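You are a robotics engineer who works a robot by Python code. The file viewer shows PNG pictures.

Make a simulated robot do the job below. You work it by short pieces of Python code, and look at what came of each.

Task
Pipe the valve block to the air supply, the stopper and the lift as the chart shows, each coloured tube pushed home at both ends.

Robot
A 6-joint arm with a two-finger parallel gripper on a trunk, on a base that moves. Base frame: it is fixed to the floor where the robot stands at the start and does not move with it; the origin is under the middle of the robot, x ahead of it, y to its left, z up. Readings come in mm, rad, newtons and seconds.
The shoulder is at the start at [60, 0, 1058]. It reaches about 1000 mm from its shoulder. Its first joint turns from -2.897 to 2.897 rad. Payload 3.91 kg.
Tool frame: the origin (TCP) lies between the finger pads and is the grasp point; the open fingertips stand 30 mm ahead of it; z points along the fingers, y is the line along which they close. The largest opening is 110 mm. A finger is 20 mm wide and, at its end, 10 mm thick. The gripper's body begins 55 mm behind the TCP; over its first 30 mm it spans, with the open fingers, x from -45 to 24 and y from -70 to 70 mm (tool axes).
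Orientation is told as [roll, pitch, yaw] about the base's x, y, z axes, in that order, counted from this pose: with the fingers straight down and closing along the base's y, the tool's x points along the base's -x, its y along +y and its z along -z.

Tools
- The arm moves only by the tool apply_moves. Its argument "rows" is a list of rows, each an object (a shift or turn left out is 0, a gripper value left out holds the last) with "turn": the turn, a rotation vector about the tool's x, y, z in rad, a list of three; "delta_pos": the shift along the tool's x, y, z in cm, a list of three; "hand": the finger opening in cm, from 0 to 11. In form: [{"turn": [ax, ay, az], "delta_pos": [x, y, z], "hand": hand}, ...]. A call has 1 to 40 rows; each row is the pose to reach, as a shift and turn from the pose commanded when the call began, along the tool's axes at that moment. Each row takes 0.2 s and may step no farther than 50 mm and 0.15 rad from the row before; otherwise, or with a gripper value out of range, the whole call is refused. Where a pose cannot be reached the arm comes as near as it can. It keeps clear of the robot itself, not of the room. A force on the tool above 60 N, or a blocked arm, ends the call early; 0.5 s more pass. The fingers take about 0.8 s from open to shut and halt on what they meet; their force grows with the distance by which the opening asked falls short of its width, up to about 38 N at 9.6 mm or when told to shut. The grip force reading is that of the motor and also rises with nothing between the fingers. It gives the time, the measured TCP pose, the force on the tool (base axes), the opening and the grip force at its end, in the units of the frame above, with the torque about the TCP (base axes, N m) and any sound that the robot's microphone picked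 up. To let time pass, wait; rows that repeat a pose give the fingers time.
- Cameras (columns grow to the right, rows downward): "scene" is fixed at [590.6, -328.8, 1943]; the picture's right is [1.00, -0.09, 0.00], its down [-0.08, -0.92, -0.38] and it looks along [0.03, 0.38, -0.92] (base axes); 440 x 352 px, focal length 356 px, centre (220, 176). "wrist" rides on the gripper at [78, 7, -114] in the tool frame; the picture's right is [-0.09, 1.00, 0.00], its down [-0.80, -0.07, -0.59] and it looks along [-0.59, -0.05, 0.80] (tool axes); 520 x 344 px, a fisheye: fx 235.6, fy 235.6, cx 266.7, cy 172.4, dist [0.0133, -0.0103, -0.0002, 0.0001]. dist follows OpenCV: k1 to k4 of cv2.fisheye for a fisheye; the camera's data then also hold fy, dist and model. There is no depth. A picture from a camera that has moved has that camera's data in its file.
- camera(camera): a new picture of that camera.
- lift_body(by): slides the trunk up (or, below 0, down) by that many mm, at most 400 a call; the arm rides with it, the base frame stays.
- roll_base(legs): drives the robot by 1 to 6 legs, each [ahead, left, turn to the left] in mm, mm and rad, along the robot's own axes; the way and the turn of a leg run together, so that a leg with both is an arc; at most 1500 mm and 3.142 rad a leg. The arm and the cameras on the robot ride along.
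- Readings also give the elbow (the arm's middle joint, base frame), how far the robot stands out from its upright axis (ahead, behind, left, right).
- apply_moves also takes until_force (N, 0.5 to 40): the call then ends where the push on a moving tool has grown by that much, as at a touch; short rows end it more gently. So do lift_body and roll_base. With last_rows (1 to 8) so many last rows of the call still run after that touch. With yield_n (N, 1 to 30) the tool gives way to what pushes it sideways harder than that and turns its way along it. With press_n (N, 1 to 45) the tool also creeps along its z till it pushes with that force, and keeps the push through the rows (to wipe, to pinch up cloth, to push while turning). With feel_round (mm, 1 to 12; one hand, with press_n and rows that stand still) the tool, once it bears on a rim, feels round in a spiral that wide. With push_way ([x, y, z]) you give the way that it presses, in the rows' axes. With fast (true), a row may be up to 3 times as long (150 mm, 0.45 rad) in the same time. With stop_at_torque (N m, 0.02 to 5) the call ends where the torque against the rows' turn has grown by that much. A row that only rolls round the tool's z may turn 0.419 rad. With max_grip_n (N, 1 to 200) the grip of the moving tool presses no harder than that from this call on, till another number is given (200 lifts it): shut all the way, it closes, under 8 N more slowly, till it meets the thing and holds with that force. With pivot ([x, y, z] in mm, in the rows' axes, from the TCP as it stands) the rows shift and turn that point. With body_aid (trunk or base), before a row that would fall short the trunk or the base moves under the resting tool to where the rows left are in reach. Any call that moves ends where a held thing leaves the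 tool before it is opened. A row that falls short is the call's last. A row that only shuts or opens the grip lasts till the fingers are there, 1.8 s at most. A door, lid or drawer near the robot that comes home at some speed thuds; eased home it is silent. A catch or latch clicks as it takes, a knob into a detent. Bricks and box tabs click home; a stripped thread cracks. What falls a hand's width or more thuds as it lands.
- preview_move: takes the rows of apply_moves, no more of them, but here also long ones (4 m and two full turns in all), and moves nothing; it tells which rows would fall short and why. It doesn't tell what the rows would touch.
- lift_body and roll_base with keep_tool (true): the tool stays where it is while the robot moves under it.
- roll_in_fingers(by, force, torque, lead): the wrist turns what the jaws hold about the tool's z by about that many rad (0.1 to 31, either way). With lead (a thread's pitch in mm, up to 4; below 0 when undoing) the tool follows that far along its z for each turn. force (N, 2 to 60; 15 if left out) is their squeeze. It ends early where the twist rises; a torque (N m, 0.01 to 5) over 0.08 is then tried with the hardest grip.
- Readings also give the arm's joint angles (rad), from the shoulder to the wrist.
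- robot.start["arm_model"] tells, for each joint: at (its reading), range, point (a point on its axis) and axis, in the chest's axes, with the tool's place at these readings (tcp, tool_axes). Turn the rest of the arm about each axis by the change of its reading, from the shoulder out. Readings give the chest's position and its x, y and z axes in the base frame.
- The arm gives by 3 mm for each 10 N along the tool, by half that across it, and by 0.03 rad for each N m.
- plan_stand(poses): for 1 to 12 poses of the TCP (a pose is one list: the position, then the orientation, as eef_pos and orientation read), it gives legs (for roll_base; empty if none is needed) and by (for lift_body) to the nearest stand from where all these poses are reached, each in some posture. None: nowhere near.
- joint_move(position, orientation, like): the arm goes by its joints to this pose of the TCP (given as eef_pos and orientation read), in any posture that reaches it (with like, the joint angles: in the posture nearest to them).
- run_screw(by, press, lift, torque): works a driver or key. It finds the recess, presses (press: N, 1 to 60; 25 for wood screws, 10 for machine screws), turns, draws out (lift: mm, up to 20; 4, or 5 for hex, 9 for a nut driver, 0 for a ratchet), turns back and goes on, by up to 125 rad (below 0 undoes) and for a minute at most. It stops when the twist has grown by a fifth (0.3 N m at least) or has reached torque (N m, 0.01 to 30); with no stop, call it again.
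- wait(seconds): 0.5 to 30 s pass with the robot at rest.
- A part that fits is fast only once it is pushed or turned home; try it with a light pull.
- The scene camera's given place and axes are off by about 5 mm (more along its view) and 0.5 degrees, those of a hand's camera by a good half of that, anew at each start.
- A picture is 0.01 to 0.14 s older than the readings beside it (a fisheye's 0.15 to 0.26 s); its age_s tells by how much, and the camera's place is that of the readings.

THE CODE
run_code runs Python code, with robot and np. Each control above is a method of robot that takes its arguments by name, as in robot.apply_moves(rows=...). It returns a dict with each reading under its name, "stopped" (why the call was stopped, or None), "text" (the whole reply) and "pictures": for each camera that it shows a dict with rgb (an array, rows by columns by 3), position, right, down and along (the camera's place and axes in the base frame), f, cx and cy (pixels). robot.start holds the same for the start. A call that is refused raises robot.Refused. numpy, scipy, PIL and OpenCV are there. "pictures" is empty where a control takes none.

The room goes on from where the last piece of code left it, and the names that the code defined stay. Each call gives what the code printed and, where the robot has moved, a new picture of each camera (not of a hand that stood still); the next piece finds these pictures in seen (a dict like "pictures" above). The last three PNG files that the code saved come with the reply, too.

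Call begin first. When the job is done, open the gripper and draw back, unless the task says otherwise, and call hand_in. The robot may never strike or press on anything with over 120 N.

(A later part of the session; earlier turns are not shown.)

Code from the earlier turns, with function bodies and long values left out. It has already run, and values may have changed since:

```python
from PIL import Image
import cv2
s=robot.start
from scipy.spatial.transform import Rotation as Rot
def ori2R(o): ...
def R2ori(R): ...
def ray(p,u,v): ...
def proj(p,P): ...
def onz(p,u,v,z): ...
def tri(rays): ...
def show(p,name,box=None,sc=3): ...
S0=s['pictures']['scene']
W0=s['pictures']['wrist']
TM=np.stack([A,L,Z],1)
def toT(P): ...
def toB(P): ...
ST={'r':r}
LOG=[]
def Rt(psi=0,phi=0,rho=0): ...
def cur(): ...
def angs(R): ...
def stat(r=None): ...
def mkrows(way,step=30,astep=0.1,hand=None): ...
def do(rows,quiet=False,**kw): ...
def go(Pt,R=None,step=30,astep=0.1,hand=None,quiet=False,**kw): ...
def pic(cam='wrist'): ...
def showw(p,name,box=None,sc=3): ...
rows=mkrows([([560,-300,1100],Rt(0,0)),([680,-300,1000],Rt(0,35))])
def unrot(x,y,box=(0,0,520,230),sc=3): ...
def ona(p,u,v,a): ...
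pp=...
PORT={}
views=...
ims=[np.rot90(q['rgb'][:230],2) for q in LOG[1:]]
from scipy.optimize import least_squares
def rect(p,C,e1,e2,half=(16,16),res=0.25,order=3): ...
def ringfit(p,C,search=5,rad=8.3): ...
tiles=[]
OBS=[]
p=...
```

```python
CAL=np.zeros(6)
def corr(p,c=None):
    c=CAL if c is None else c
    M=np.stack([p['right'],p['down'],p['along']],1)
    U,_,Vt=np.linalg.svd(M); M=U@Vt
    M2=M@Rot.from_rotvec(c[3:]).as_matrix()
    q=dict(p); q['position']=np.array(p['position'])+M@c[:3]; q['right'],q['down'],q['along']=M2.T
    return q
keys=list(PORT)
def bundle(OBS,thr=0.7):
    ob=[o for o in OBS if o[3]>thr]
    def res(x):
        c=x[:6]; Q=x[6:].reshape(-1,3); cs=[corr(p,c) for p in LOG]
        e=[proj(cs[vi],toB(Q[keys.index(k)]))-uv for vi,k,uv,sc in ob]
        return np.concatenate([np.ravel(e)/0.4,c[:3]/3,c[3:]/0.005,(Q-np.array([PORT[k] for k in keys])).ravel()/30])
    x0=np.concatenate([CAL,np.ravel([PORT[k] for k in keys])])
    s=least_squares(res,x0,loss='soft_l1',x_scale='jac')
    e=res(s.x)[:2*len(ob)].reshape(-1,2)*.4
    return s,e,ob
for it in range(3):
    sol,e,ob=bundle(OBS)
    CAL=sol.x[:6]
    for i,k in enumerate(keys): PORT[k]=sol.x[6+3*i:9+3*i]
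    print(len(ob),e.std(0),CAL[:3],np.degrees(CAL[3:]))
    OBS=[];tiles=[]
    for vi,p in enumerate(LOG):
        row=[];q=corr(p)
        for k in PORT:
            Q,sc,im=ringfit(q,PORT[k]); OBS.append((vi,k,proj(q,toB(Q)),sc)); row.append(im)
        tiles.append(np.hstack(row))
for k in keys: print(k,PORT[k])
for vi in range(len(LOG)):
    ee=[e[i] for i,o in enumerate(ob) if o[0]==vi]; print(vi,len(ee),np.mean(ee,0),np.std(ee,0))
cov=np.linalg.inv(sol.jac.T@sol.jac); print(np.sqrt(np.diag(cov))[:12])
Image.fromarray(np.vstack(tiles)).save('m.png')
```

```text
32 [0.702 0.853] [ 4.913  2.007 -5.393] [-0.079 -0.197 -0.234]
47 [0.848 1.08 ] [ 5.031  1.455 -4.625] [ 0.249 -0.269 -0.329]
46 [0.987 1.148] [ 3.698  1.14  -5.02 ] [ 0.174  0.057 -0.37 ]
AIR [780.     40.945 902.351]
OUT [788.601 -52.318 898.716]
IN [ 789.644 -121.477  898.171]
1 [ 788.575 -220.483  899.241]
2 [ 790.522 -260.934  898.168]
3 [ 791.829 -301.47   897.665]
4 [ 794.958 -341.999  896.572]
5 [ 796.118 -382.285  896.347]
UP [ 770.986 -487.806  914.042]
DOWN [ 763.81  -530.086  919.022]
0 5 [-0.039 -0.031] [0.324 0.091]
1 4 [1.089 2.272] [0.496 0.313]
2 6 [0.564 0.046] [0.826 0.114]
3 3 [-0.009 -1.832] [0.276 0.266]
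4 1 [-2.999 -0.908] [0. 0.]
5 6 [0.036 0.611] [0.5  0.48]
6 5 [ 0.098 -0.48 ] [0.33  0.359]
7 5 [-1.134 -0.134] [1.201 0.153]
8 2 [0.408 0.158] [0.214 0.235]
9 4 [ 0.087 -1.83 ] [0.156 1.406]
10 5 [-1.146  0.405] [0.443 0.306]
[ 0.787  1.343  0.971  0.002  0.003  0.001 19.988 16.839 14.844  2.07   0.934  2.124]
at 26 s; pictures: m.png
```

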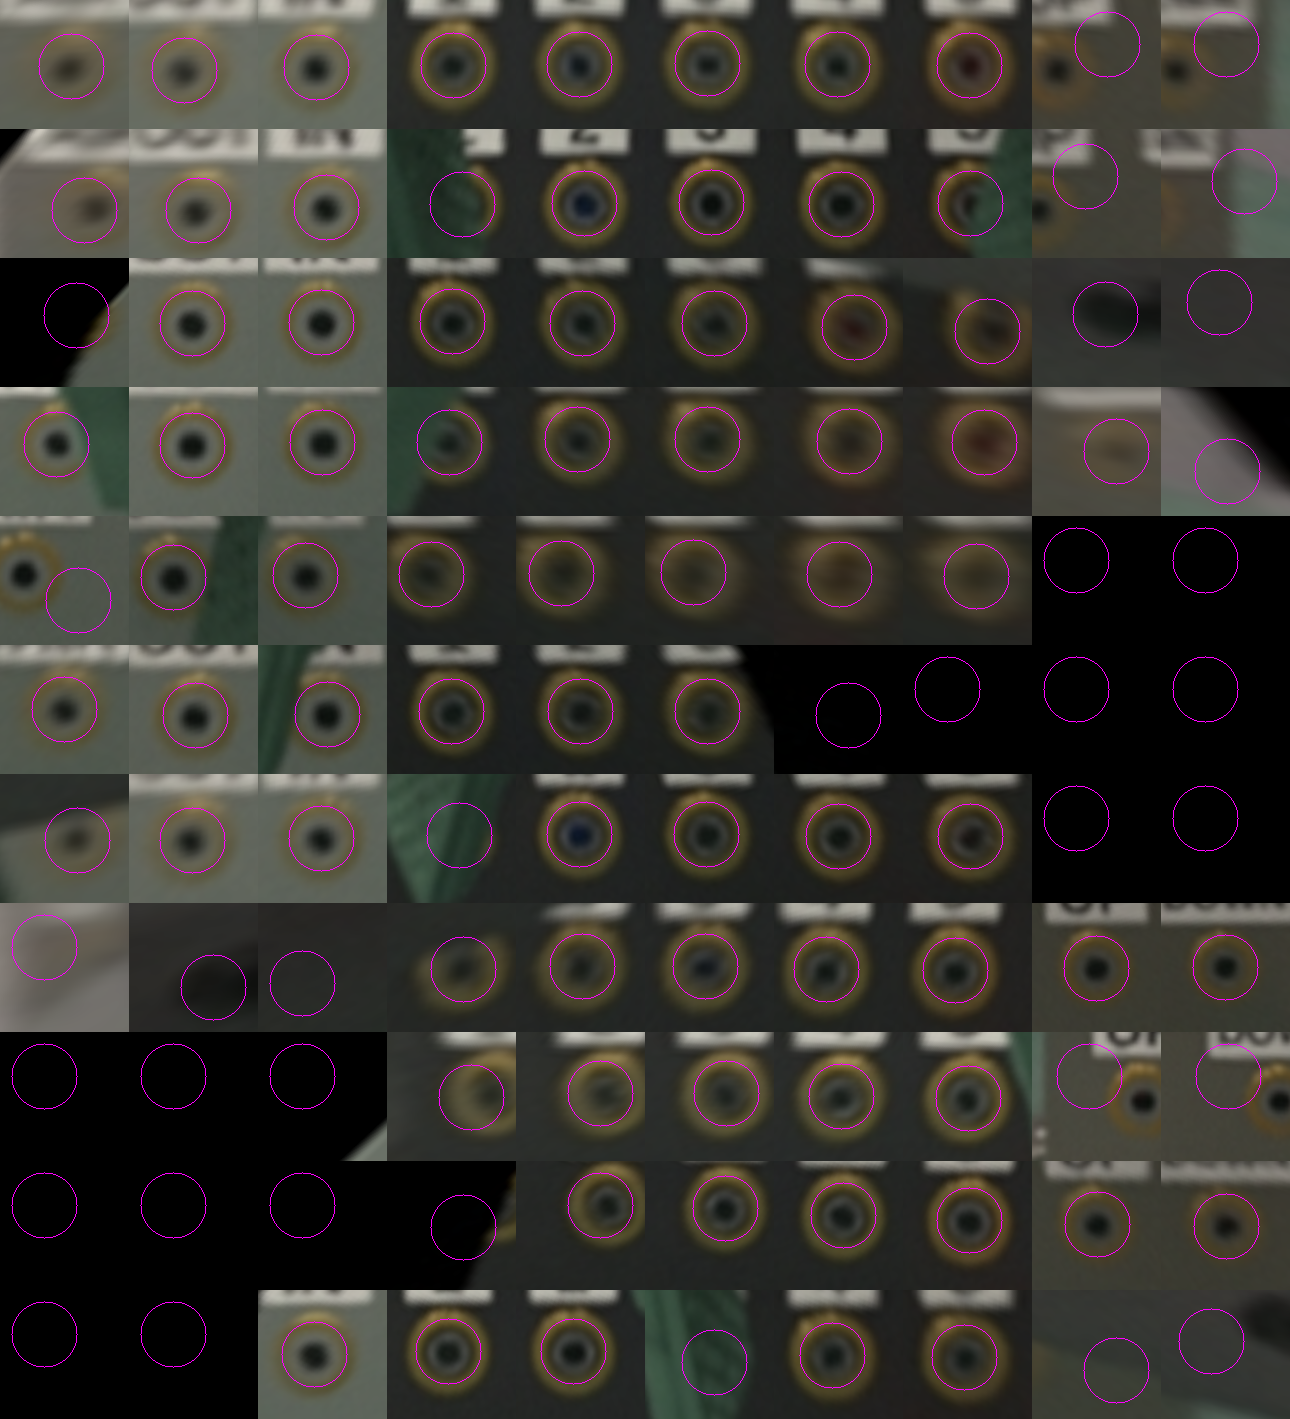

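```python
def ringfit(p,C,half=16,rad=8.3):
    im,X,Y=rect(p,C,[0,-1,0],[0,0,-1],half=(half,half))
    f=im.astype(float); yel=(f[...,0]*.6+f[...,1]*.4-f[...,2]); yel=np.clip(yel,-5,80)
    n=int(11/.25); xx,yy=np.meshgrid(np.arange(-n,n+1)*.25,np.arange(-n,n+1)*.25); rr=np.hypot(xx,yy)
    T=np.exp(-((rr-rad)/1.3)**2)
    m=cv2.matchTemplate(yel.astype(np.float32),T.astype(np.float32),cv2.TM_CCOEFF_NORMED)
    j,i=np.unravel_index(m.argmax(),m.shape)
    sc=float(m.max())
    if min(i,j)==0 or max(i,j)==m.shape[0]-1: sc=0
    Q=np.asarray(C)+np.array([0,-X[0,i+n],-Y[j+n,0]])
    im=im.copy(); cv2.circle(im,(i+n,j+n),int(rad/.25),(255,0,255),1)
    return Q,sc,im
PORT['UP']=np.array([797,-497,896.]);PORT['DOWN']=np.array([798,-550,896.]);PORT['AIR']=np.array([788,49,898.])
def getobs(views,half=24):
    OBS=[]
    for vi in views:
        q=corr(LOG[vi])
        for k in PORT:
            Q,sc,im=ringfit(q,PORT[k],half); 
            o=toT(q['position']); d=PORT[k]-o
            if d[0]/np.linalg.norm(d)<0.55: continue
            OBS.append((vi,k,proj(q,toB(Q)),sc))
    return OBS
def bundle(OBS,thr=0.66,sp=0.7,sr=0.002):
    ob=[o for o in OBS if o[3]>thr]
    vs=sorted(set(o[0] for o in ob)); nv=len(vs)
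    def res(x):
        c=x[:6]; Q=x[6:36].reshape(-1,3); D=x[36:].reshape(-1,6)
        cs={v:corr(LOG[v],c+D[i]) for i,v in enumerate(vs)}
        e=[proj(cs[vi],toB(Q[keys.index(k)]))-uv for vi,k,uv,sc in ob]
        return np.concatenate([np.ravel(e)/0.25,c[:3]/3,c[3:]/0.005,(D/np.array([sp]*3+[sr]*3)).ravel()])
    x0=np.concatenate([CAL,np.ravel([PORT[k] for k in keys]),np.zeros(6*nv)])
    s=least_squares(res,x0,x_scale='jac')
    e=res(s.x)[:2*len(ob)].reshape(-1,2)*.25
    return s,e,ob,vs
for it in range(2):
    OBS=getobs(range(11))
    sol,e,ob,vs=bundle(OBS)
    CAL=sol.x[:6]
    for i,k in enumerate(keys): PORT[k]=sol.x[6+3*i:9+3*i]
    print(len(ob),e.std(0),CAL[:3],np.degrees(CAL[3:]))
cov=np.linalg.inv(sol.jac.T@sol.jac); sd=np.sqrt(np.diag(cov)); print(sd[:6])
for i,k in enumerate(keys): print(k,PORT[k],sd[6+3*i:9+3*i],sum(o[1]==k for o in ob))
D=sol.x[36:].reshape(-1,6); print(np.c_[D[:,:3],np.degrees(D[:,3:])])
```

```text
57 [0.155 0.149] [ 4.217 -3.238 -2.685] [-0.112  0.066 -0.339]
60 [0.181 0.147] [ 4.356 -2.828 -2.737] [-0.081 -0.022 -0.323]
[0.645 2.057 1.36  0.002 0.002 0.002]
AIR [792.038  52.493 892.256] [1.768 1.023 2.651] 2
OUT [793.521 -49.676 891.979] [1.193 0.839 2.487] 4
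IN [ 792.752 -120.556  892.952] [0.98  0.845 2.444] 7
1 [ 793.159 -220.785  893.44 ] [0.95  0.879 2.45 ] 4
2 [ 794.019 -261.274  893.182] [0.811 0.884 2.388] 10
3 [ 794.007 -301.451  893.423] [0.811 0.884 2.39 ] 9
4 [ 793.722 -341.62   893.796] [0.833 0.872 2.403] 9
5 [ 793.662 -381.641  893.984] [0.888 0.852 2.433] 6
UP [ 793.114 -495.79   894.625] [1.263 0.807 2.586] 5
DOWN [ 792.54  -547.702  895.047] [1.547 0.953 2.668] 4
[[-0.639 -0.495  0.541  0.057 -0.087  0.136]
 [ 0.311  1.53  -0.974 -0.154 -0.044  0.261]
 [ 0.744  0.108  1.26  -0.008  0.135 -0.034]
 [ 0.88  -1.343  0.274  0.153  0.12   0.069]
 [-0.604 -0.291 -0.311  0.031 -0.083  0.039]
 [ 1.083  1.454 -0.167 -0.097  0.007 -0.114]
 [-0.68  -0.276  0.212  0.03  -0.081  0.01 ]
 [-1.066 -0.159 -0.752  0.026 -0.231  0.041]
 [ 1.305 -0.269 -0.338  0.026  0.109  0.005]
 [-0.212 -0.91  -0.7   -0.081  0.312 -0.6  ]
 [-0.887  0.498  0.806  0.006 -0.161  0.136]]
at 26 s; pictures: none, as the robot has not moved
```

```python
rr=robot.camera(camera='wrist'); print(rr.keys()); print(rr['text']); print(rr['pictures']['wrist']['position'])
for i in range(3):
    rr=robot.wait(seconds=0.5); stat(rr); q=robot.camera(camera='wrist')['pictures']['wrist']; print(q['position'],q['along'], ori2R(rr['orientation']).T@(q['position']-np.array(rr['eef_pos'])))
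p=LOG[4]
def t2b(p,X): return p['tcp']+np.asarray(X)@p['R'].T
def overlay(p,ptsB,box,sc,name,cols=None,rot=True):
    im=np.array(Image.fromarray(p['rgb'][box[1]:box[3],box[0]:box[2]]).resize(((box[2]-box[0])*sc,(box[3]-box[1])*sc),Image.BICUBIC))
    for i,P in enumerate(ptsB):
        u,v=P if len(P)==2 else proj(p,P)
        cv2.circle(im,(int(round((u-box[0]+.5)*sc-.5)),int(round((v-box[1]+.5)*sc-.5))),2,cols[i] if cols else (255,0,255),-1)
    if rot: im=np.rot90(im,2).copy()
    if name: Image.fromarray(im).save(name)
    return im
p=dict(W0); p['tcp']=np.array(s['eef_pos']); p['R']=ori2R(s['orientation'])
X=[[x,y,30] for x in (-10,10) for y in (-65,-55,55,65)]
pts=[proj(p,t2b(p,x)) for x in X]+[proj(corr(p),t2b(p,x)) for x in X]
overlay(p,pts,(130,110,400,220),6,'w.png',[(255,0,255)]*8+[(255,255,0)]*8,rot=False);
```

```text
dict_keys(['stopped', 'text', 'taken', 'pictures'])
taken
[ 654.4   27.1 1040.1]
t 26.6 T [ 689.1 -331.4  959.4] ang [-34.6  20.   -0.1] F [-0.  -0.3 -0.2] M [-0.03  0.    0.  ] w 109.9 g 0.2 stop None []
[ 653.    26.7 1040.9] [ 0.816 -0.177 -0.55 ] [  79.18     6.512 -115.548]
t 27.1 T [ 689.1 -331.4  959.4] ang [-34.6  20.   -0.1] F [ 0.1  0.2 -0.3] M [-0.01 -0.   -0.05] w 109.9 g 0.1 stop None []
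[ 653.1   26.6 1040.9] [ 0.816 -0.177 -0.55 ] [  79.073    6.428 -115.509]
t 27.6 T [ 689.1 -331.4  959.4] ang [-34.6  20.   -0.1] F [ 0.5 -0.6  1.4] M [ 0.03 -0.01  0.03] w 109.9 g 0.1 stop None []
[ 653.1   26.6 1040.9] [ 0.816 -0.177 -0.55 ] [  79.073    6.428 -115.509]
at 28 s; pictures: scene, wrist, w.png
```

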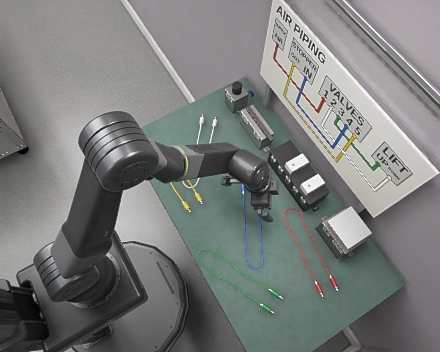

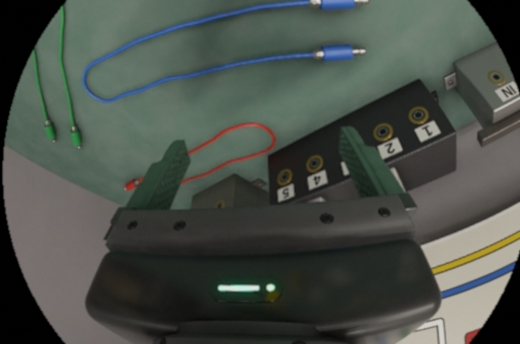

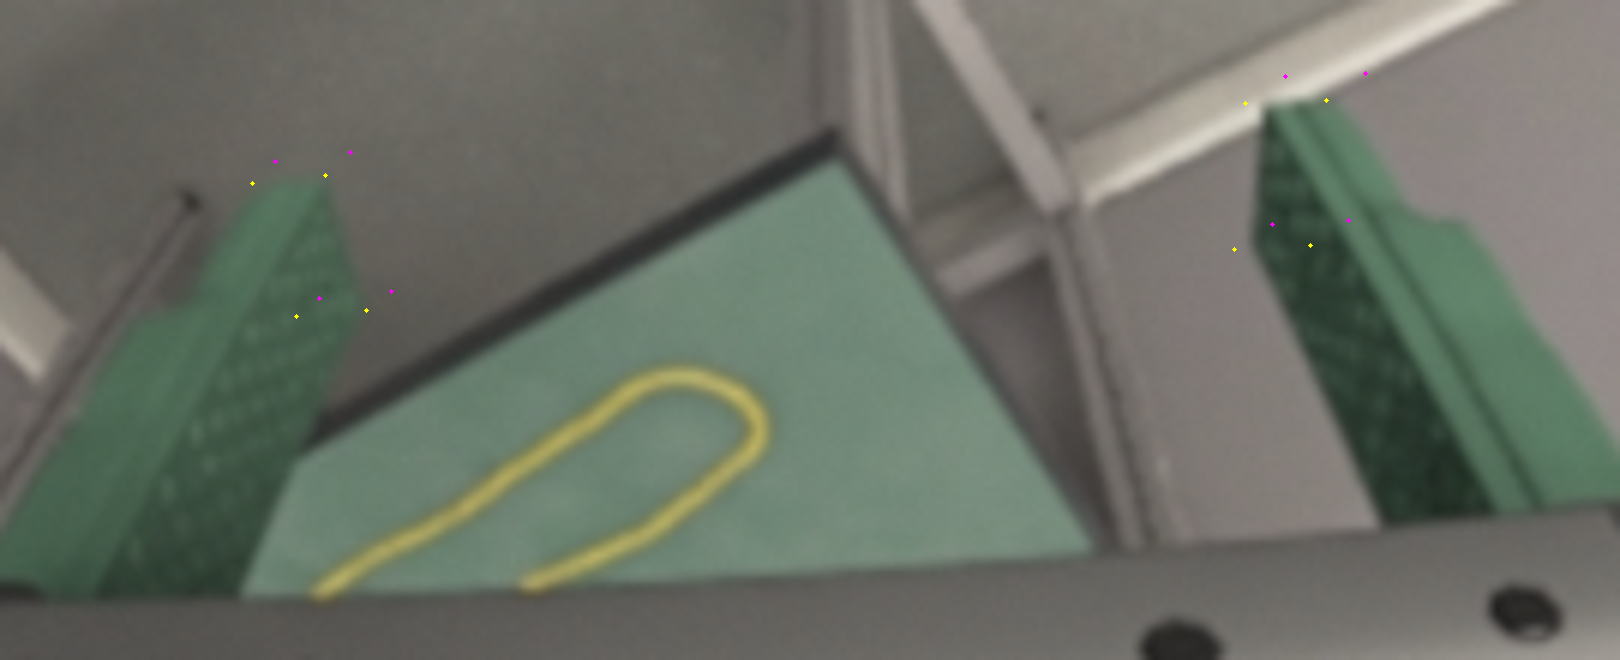

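```python
def settle(t=0.5):
    r=robot.wait(seconds=t); ST['r']=r; return r
def pic(cam='wrist',wait=True):
    if wait: settle()
    r=robot.camera(camera=cam); p=dict(r['pictures'][cam]); p['tcp'],p['R']=cur(); p['w']=ST['r']['width']
    if cam=='wrist': LOG.append(p)
    return p
n0=len(LOG)
pic()
views=[([720,-300,940],0,28),([745,-300,930],0,0),([700,-220,950],-25,20),([710,-85,940],0,28),([745,-85,930],0,0),([745,50,930],0,0),([715,50,940],0,28),([700,0,960],35,20),([690,-200,960],35,25),([700,-390,960],35,20),([720,-520,940],0,28),([745,-520,930],0,0),([700,-490,960],-30,20),([690,-400,1000],0,28)]
for v in views:
    go(v[0],Rt(v[1],v[2]),quiet=True); p=pic()
    print(toT(p['tcp'])-v[0], angs(p['R']), p['R'].T@(p['position']-p['tcp']))
print(n0,len(LOG))
```

```text
[1.601 1.746 0.3  ] [-0.117 27.96  -0.057] [  79.159    6.827 -114.937]
[-1.312 -1.531  0.5  ] [-0.289  0.344 -0.344] [  77.463    7.941 -114.517]
[ 0.212 -0.279 -1.2  ] [-24.811  19.824   0.286] [  77.921    7.413 -115.221]
[ 0.809 -0.134  0.9  ] [ 0.055 27.788 -0.057] [  78.522    6.849 -114.973]
[-0.609  0.346  1.9  ] [0.17  0.172 0.057] [  77.586    7.849 -114.625]
[-0.74 -0.08 -1.4 ] [-0.06  -0.    -0.115] [  76.668    7.567 -114.515]
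[0.586 0.392 0.8  ] [-0.231 27.731  0.   ] [  78.352    8.194 -113.834]
[ 0.401 -1.486  0.2  ] [35.12  20.455 -0.115] [  76.741    8.02  -112.528]
[-1.476  0.292 -1.4  ] [34.891 24.752 -0.   ] [  76.394    7.211 -114.284]
[1.861 0.726 1.6  ] [35.177 19.882  0.   ] [  79.203    7.244 -113.925]
[-0.915 -0.698 -0.3  ] [-0.346 28.132  0.172] [  77.636    7.269 -113.155]
[ 0.055  0.588 -0.4  ] [ 0.055  0.057 -0.229] [  78.376    7.836 -112.911]
[-0.379  0.876 -0.4  ] [-30.083  19.423  -0.   ] [  78.77     5.56  -112.815]
[ 1.166 -0.311 -1.2  ] [ 0.456 28.304 -0.458] [  77.895    6.983 -116.176]
11 26
at 60 s; pictures: scene, wrist
```

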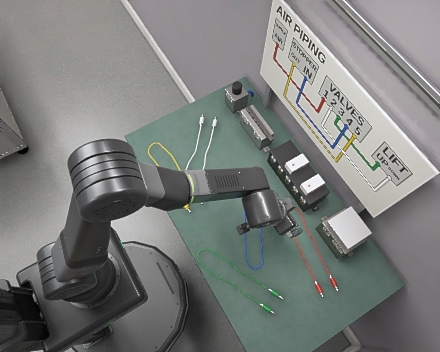

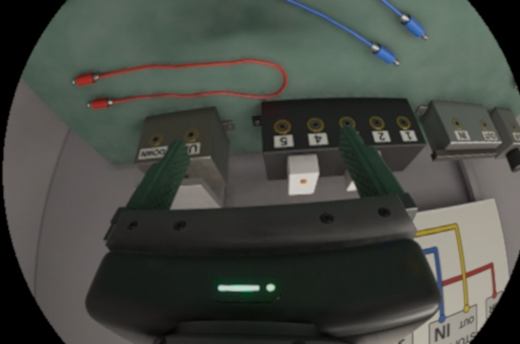

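```python
for it in range(2):
    OBS=getobs(range(n0,len(LOG)),half=18)
    sol,e,ob,vs=bundle(OBS,sp=0.5,sr=0.0015)
    CAL=sol.x[:6]
    for i,k in enumerate(keys): PORT[k]=sol.x[6+3*i:9+3*i]
    print(len(ob),e.std(0),CAL[:3],np.degrees(CAL[3:]))
cov=np.linalg.inv(sol.jac.T@sol.jac); sd=np.sqrt(np.diag(cov)); print(sd[:6])
for i,k in enumerate(keys): print(k,PORT[k],sd[6+3*i:9+3*i],sum(o[1]==k for o in ob))
D=sol.x[36:].reshape(-1,6); print(np.c_[vs,D[:,:3],np.degrees(D[:,3:])])
showw(LOG[n0+2],'w.png',(0,0,520,230))
showw(LOG[n0+6],'w2.png',(0,0,520,230))
```

```text
66 [0.06 0.05] [ 4.73  -1.944 -3.831] [ 0.197 -0.004 -0.046]
65 [0.056 0.058] [ 4.824 -2.047 -3.835] [ 0.203 -0.002 -0.055]
[0.499 0.917 0.625 0.002 0.001 0.001]
AIR [789.88   50.448 894.458] [0.838 0.612 1.148] 4
OUT [790.304 -49.757 894.625] [0.898 0.604 1.209] 3
IN [ 790.145 -119.925  895.003] [0.6   0.562 1.071] 8
1 [ 790.919 -219.96   894.997] [0.636 0.583 1.075] 4
2 [ 791.224 -260.123  894.842] [0.542 0.579 1.039] 10
3 [ 791.386 -300.384  894.839] [0.548 0.58  1.036] 8
4 [ 791.556 -340.438  894.833] [0.551 0.573 1.03 ] 10
5 [ 791.649 -380.608  894.89 ] [0.596 0.573 1.024] 7
UP [ 792.018 -494.562  894.978] [0.737 0.559 1.114] 6
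DOWN [ 791.689 -546.447  895.395] [0.923 0.652 1.215] 5
[[11.     0.167 -0.531  0.326  0.058  0.002 -0.018]
 [12.    -0.244  0.256 -0.009 -0.033 -0.058 -0.027]
 [13.    -0.686  0.069  0.073 -0.007 -0.072  0.004]
 [14.     0.502 -0.142 -0.032  0.028  0.057  0.026]
 [15.     0.456  0.305  0.003 -0.038  0.027  0.013]
 [16.    -0.067 -0.442  0.044  0.046 -0.007  0.005]
 [17.    -0.092  0.141 -0.009 -0.014 -0.009  0.001]
 [18.    -0.084  0.06  -0.066 -0.008 -0.016 -0.009]
 [19.     0.067 -0.266 -0.257  0.033 -0.006  0.016]
 [20.    -0.089  0.314 -0.243 -0.042 -0.03   0.002]
 [21.     0.309  0.359  0.453 -0.035  0.065 -0.041]
 [22.    -0.127 -0.357 -0.354  0.045  0.016 -0.026]
 [23.    -0.322 -0.048  0.112  0.007 -0.035  0.038]
 [24.     0.354  0.584 -0.18  -0.074  0.061  0.003]
 [25.    -0.009 -0.358  0.033  0.051  0.005  0.009]]
at 60 s; pictures: w.png, w2.png
```

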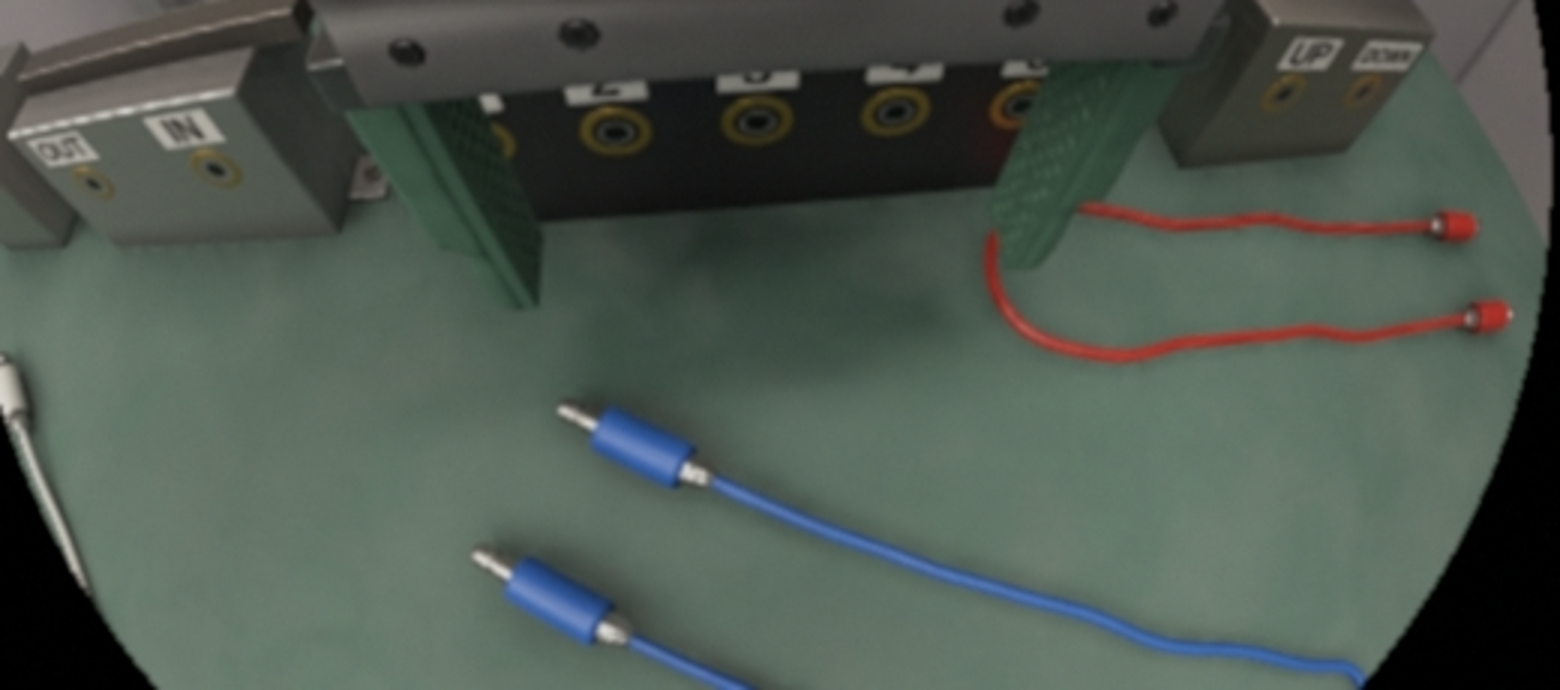

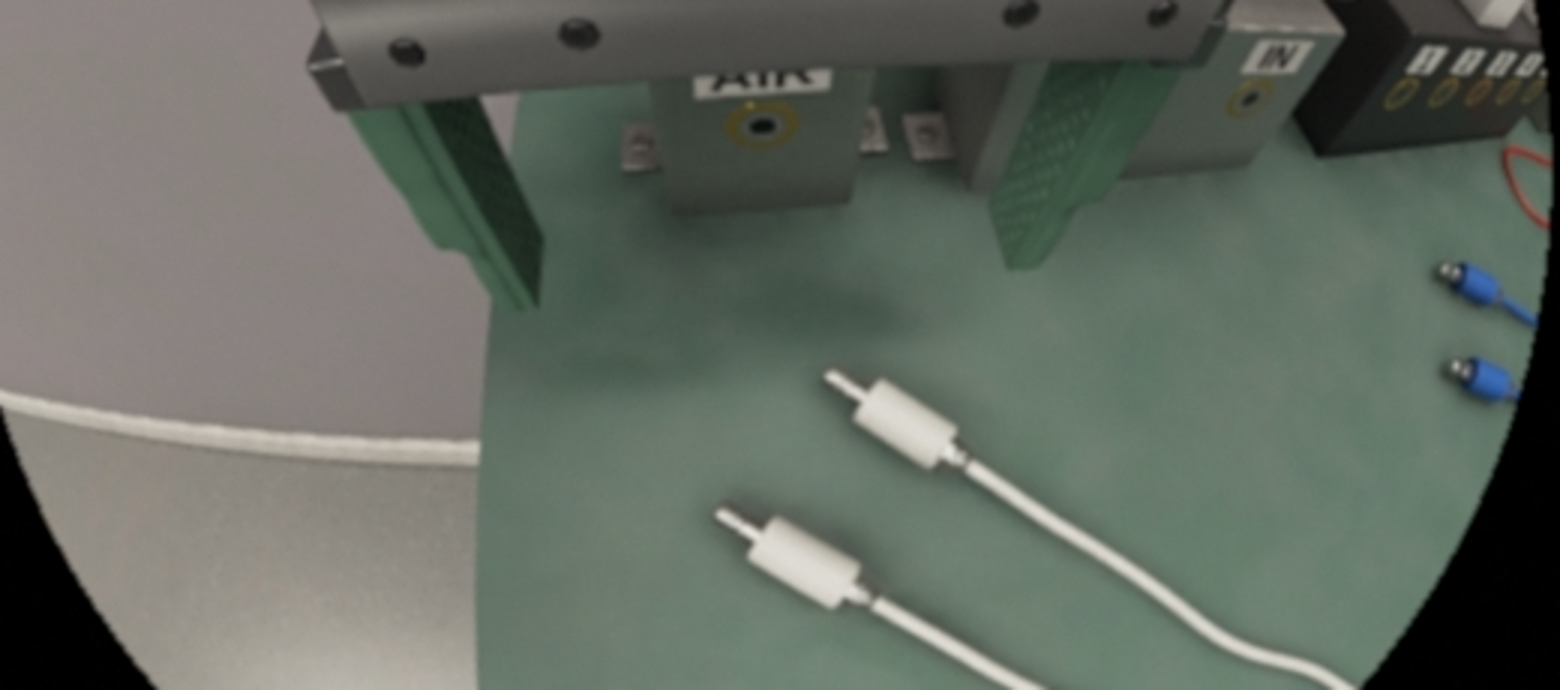

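```python
def camM(p):
    M=np.stack([p['right'],p['down'],p['along']],1); U,_,Vt=np.linalg.svd(M); return U@Vt
SET=LOG[n0:]
RTC=Rot.from_matrix([p['R'].T@camM(p) for p in SET]).mean().as_matrix()
PTC=np.mean([p['R'].T@(p['position']-p['tcp']) for p in SET],0); print(PTC,RTC.T)
def toolpose(p):
    R=camM(p)@RTC.T; return np.array(p['position'])-R@PTC,R
for p,v in zip(SET[1:],views):
    P,R=toolpose(p); print(toT(P)-v[0],angs(R))
def topview(p,C,z,half=(50,50),res=0.25):
    return rect(corr(p),[C[0],C[1],z],[0,-1,0],[-1,0,0],half,res)[0]
# plane sweep on the blue plugs
def bluemask(im): f=im.astype(float); return np.clip((f[...,2]-f[...,0]-30)/40,0,1)
for z in (852,855,858,861,864):
    out=[]
    for vi in (11,12,13,14,20,25):
        im=topview(LOG[vi],[708,-258],z,(22,18)); m=bluemask(im); m=cv2.morphologyEx((m>.5).astype(np.uint8),cv2.MORPH_OPEN,cv2.getStructuringElement(cv2.MORPH_ELLIPSE,(37,37)))
        yy,xx=np.nonzero(m); out.append([708+18-yy.mean()*.25,-258+22-xx.mean()*.25])
    print(z,np.mean(out,0),np.std(out,0))
Image.fromarray(np.hstack([topview(LOG[vi],[690,-250],858,(55,55)) for vi in (11,13,14)])).save('m.png')
```

```text
[  77.984    7.28  -114.262] [[-0.088  0.996 -0.001]
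 [-0.801 -0.071 -0.595]
 [-0.592 -0.051  0.804]]
[0.161 1.176 0.2  ] [-0.132 27.89  -0.102]
[-1.002 -0.55   0.584] [-0.216  0.231 -0.234]
[-0.214 -0.384 -0.348] [-24.877  19.78    0.149]
[-0.011 -0.669  1.267] [ 0.121 27.776 -0.18 ]
[-0.415  0.833  2.132] [0.006 0.081 0.128]
[ 0.505  0.257 -1.199] [-0.056 -0.036 -0.092]
[0.409 1.123 0.169] [-0.281 27.691 -0.04 ]
[ 1.339  0.213 -1.039] [35.203 20.429 -0.14 ]
[-0.328  1.198 -0.688] [35.001 24.762 -0.037]
[1.057 0.12  0.905] [35.206 19.898 -0.027]
[-0.051 -0.269 -1.094] [-0.267 28.147  0.309]
[-0.165  0.755 -1.61 ] [-0.037  0.15  -0.359]
[-1.293 -0.436 -1.864] [-30.074  19.51    0.055]
[ 0.35  -0.625  0.557] [ 0.364 28.322 -0.373]
852 [ 715.607 -260.77 ] [1.18  3.444]
855 [ 714.032 -260.773] [0.993 2.584]
858 [ 712.157 -260.918] [0.89  1.562]
861 [ 710.266 -261.038] [0.946 0.577]
864 [ 708.352 -261.195] [1.285 0.779]
at 60 s; pictures: m.png
```

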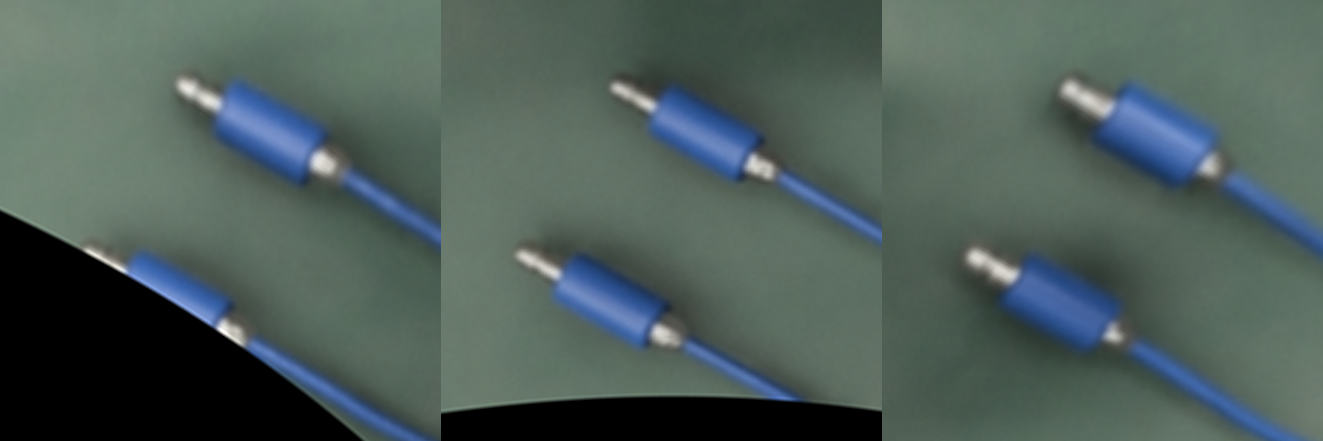

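```python
def grid(p,name,sc=3,box=(0,0,520,344)):
    im=np.array(Image.fromarray(p['rgb'][box[1]:box[3],box[0]:box[2]]).resize(((box[2]-box[0])*sc,(box[3]-box[1])*sc),Image.BICUBIC))
    return im
# front elevation on the port-face plane and side views
ims=[]
for vi in (0,25,20,19):
    q=corr(LOG[vi]); im,X,Y=rect(q,[800,-250,930],[0,-1,0],[0,0,-1],(350,80),0.5)
    im=im.copy()
    for z in (935,955,975):
        j=int((930+80-z)/.5); im[j,::4]=(255,0,255)
    ims.append(im)
Image.fromarray(np.vstack(ims)).save('m.png')
```

```text
at 60 s; pictures: m.png
```

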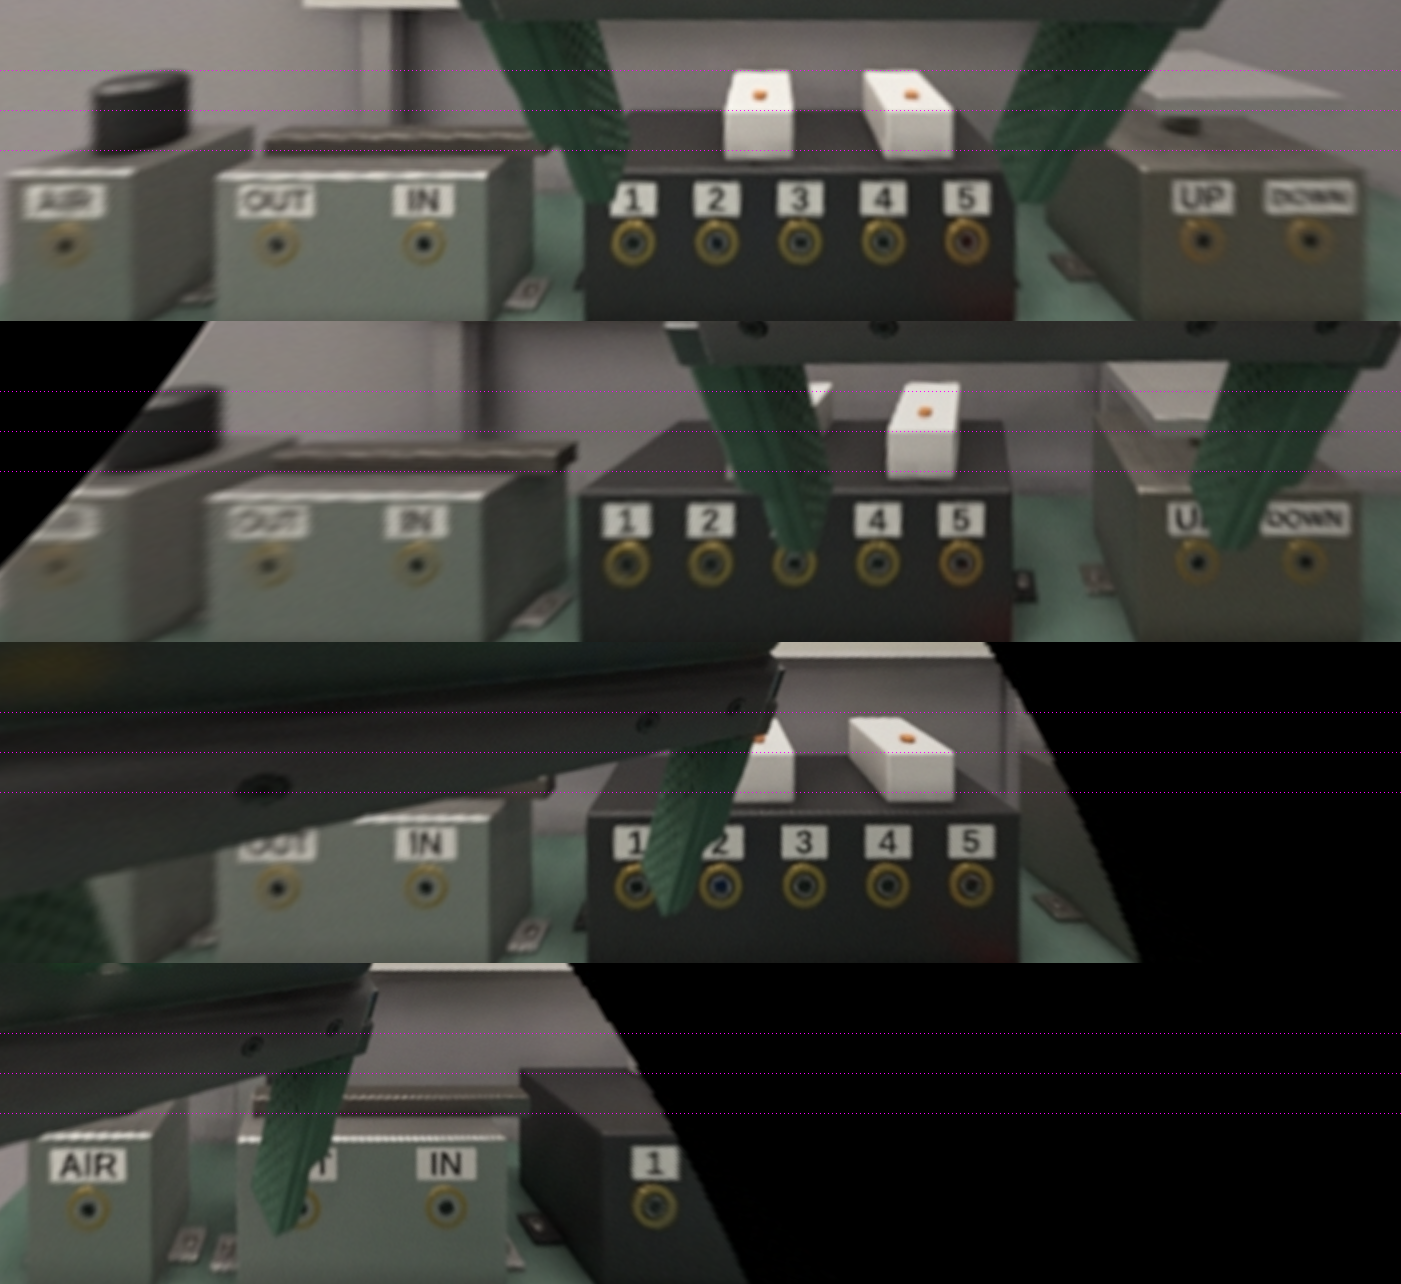

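```python
P,e=tri([ray(S0,259.8,73.3),ray(corr(LOG[0]),*unrot(188,114))]); print(toT(P),e)
ac=toT(P)[0]
im,X,Y=rect(S0,[ac,-250,1160],[0,-1,0],[0,0,-1],(330,200),0.5); Image.fromarray(im).save('chart.png')
CMD={}
def sync():
    p=pic(); CMD['P'],CMD['R']=toolpose(p); return p
def cur(): return CMD['P'].copy(),CMD['R'].copy()
def pic(cam='wrist',wait=True):
    if wait: settle()
    r=robot.camera(camera=cam); p=dict(r['pictures'][cam]); p['w']=ST['r']['width']
    if cam=='wrist':
        p['tcp'],p['R']=toolpose(p); LOG.append(p)
    return p
def do(rows,quiet=False,**kw):
    r=robot.apply_moves(rows=rows,**kw); ST['r']=r
    P0,Rc=cur(); last=rows[-1]
    if r['stopped'] or any(k in kw for k in ('press_n','yield_n')):
        CMD['P']=np.array(r['eef_pos'],float); CMD['R']=ori2R(r['orientation'])
    else:
        CMD['P']=P0+Rc@np.array(last.get('delta_pos',[0,0,0]))*10; CMD['R']=Rc@Rot.from_rotvec(last.get('turn',[0,0,0])).as_matrix()
    if not quiet or r['stopped']: stat(r)
    return r
def hand(w,n=2,**kw): return do([{'hand':w/10}]*n,**kw)
def pp_(p): print('cam-pose T',toT(p['tcp']).round(2),'ang',angs(p['R']).round(2),'| cmd',toT(CMD['P']).round(2),angs(CMD['R']).round(2))
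sync()
go([700,-100,930],Rt(0,0),hand=30); p=sync(); pp_(p)
go([700,-100,895],Rt(0,0)); p=pic(); pp_(p)
r=go([700,-100,878],step=1.0,until_force=2); print(r['text']); p=pic(); pp_(p); stat()
showw(p,'w.png',(130,60,400,230),5)
```

```text
[890.87   31.986 992.883] [0.5413990544030458, 0.5413990544030938]
t 63.1 T [701.1 -99.1 931. ] ang [-0.1 -0.1 -0.1] F [0.7 0.2 0. ] M [-0.02  0.01 -0.01] w 29.8 g 0.0 stop None []
cam-pose T [ 701.05 -100.08  930.73] ang [-0.12 -0.08  0.  ] | cmd [ 701.05 -100.08  930.73] [-0.12 -0.08  0.  ]
t 65.0 T [698.9 -99.4 895.3] ang [-0.1 -0.   0.2] F [-0.2  0.3  0.3] M [-0.03  0.01  0.02] w 29.8 g 0.1 stop None []
cam-pose T [ 699.77 -100.02  893.82] ang [-0.01 -0.01  0.05] | cmd [ 700. -100.  895.] [ 0. -0. -0.]
t 69.5 T [699.3 -98.8 880.2] ang [-0.1 -0.   0.2] F [ 0.5 -0.1 -1.2] M [0.01 0.03 0.01] w 29.8 g 0.1 stop stopped in row 17: the force on the tool changed by as much as was asked; the commanded pose now lies on the row's line, as far along as the tool got []
clock: 69.5
eef_pos: [672.2, 216.6, 880.2]
orientation: [0.003, 0.0, 0.45]
force: [0.5, 0.1, -1.2]
wrist_torque: [0.0, 0.03, 0.01]
width: 29.8
grip_force: 0.1
joint angles: [-0.384, 0.956, 0.0, 1.278, 0.002, 0.908, 0.389]
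elbow: [454.0, 67.9, 1346.6]
joints allow a turn about the tool's z of: [2.618, -3.316]
trunk travel left (down, up): [-473.0, 67.0]
robot x, y, heading: [184.7, -197.4, 0.454]
stands out: [667.0, 280.0, 280.0, 280.0]
chest position: [187.2, -196.1, 1058.0]
chest axes: [[0.8975, 0.441, -0.0016], [-0.441, 0.8975, -0.0008], [0.0011, 0.0014, 1.0]]
stopped in row 17: the force on the tool changed by as much as was asked; the commanded pose now lies on the row's line, as far along as the tool got
cam-pose T [697.95 -98.81 880.57] ang [-0.09 -0.19  0.03] | cmd [699.29 -98.77 880.2 ] [-0.12 -0.    0.17]
t 70.0 T [699.3 -98.8 880.3] ang [-0.1 -0.   0.2] F [0.3 0.4 0.6] M [-0.01 -0.02  0.03] w 29.8 g 0.0 stop None []
at 70 s; pictures: scene, wrist, chart.png, w.png
```

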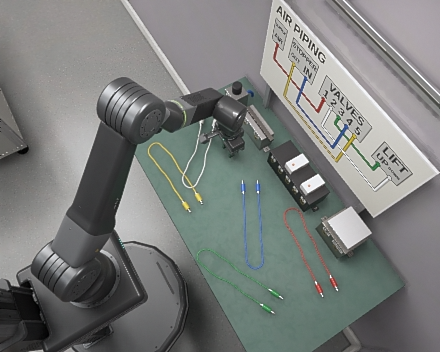

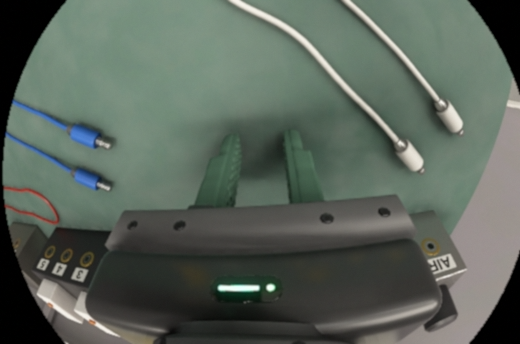

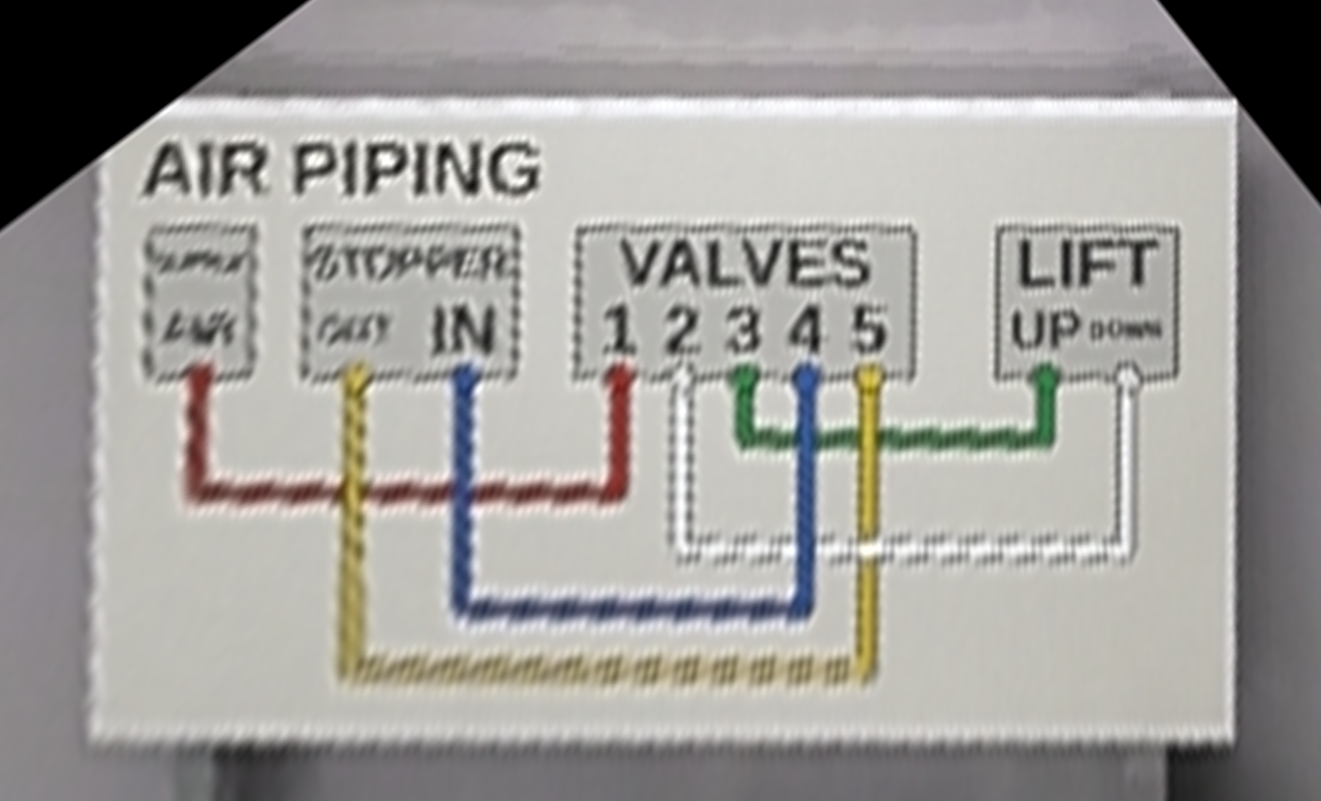

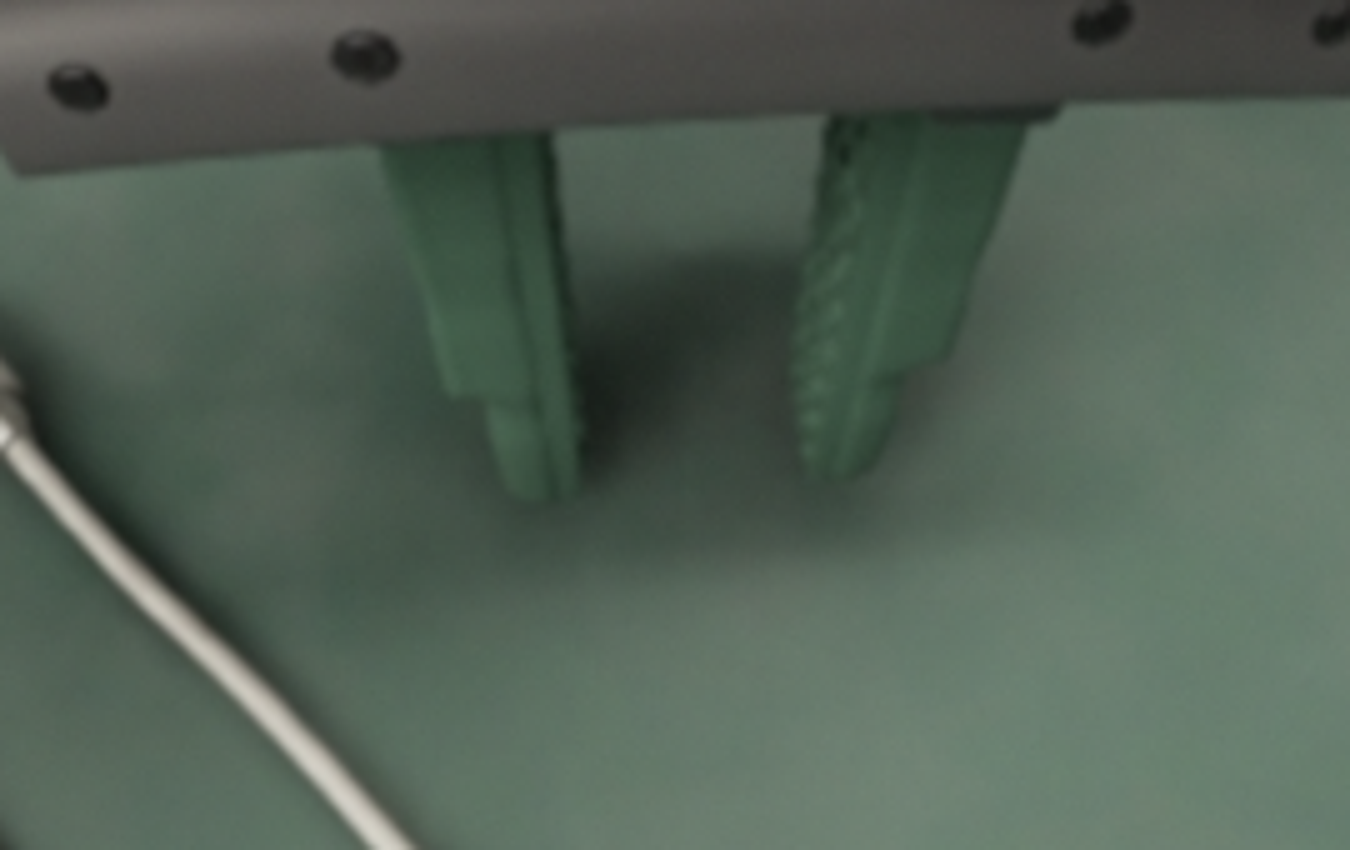

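```python
p=sync(); z0=toT(p['tcp'])
r=go([z0[0],z0[1],z0[2]-6],step=0.5,until_force=4); p=pic(); pp_(p); stat()
q=corr(p)
X=[[x,y,z] for x in (-10,10) for y in (-25,-15,15,25) for z in (30,)]
X2=[[x,y,z] for x in (-10,10) for y in (-25,-15,15,25) for z in (25,)]
overlay(q,[proj(q,t2b(p,x)) for x in X+X2],(190,110,340,210),9,'w.png',[(255,0,255)]*8+[(255,255,0)]*8);
go([700,-100,930],Rt(0,0))
```

```text
t 71.9 T [698.9 -99.7 880.6] ang [-0.1 -0.1  0.1] F [0.3 0.2 0.5] M [ 0.    0.   -0.01] w 29.8 g 0.1 stop stopped in row 4: the force on the tool changed by as much as was asked; the commanded pose now lies on the row's line, as far along as the tool got []
cam-pose T [697.59 -99.81 880.9 ] ang [-0.09 -0.11 -0.05] | cmd [698.95 -99.72 880.6 ] [-0.12 -0.11  0.06]
t 72.4 T [698.  -99.7 880.6] ang [-0.1 -0.   0.2] F [-0.4 -0.2 -0.9] M [ 0.   -0.01  0.03] w 29.8 g 0.1 stop None []
t 73.2 T [ 699.3 -100.9  929.6] ang [0.4 0.1 0.2] F [-0.1  0.3  0.2] M [-0.04  0.02  0.02] w 29.8 g 0.1 stop None []
at 73 s; pictures: scene, wrist, w.png
```

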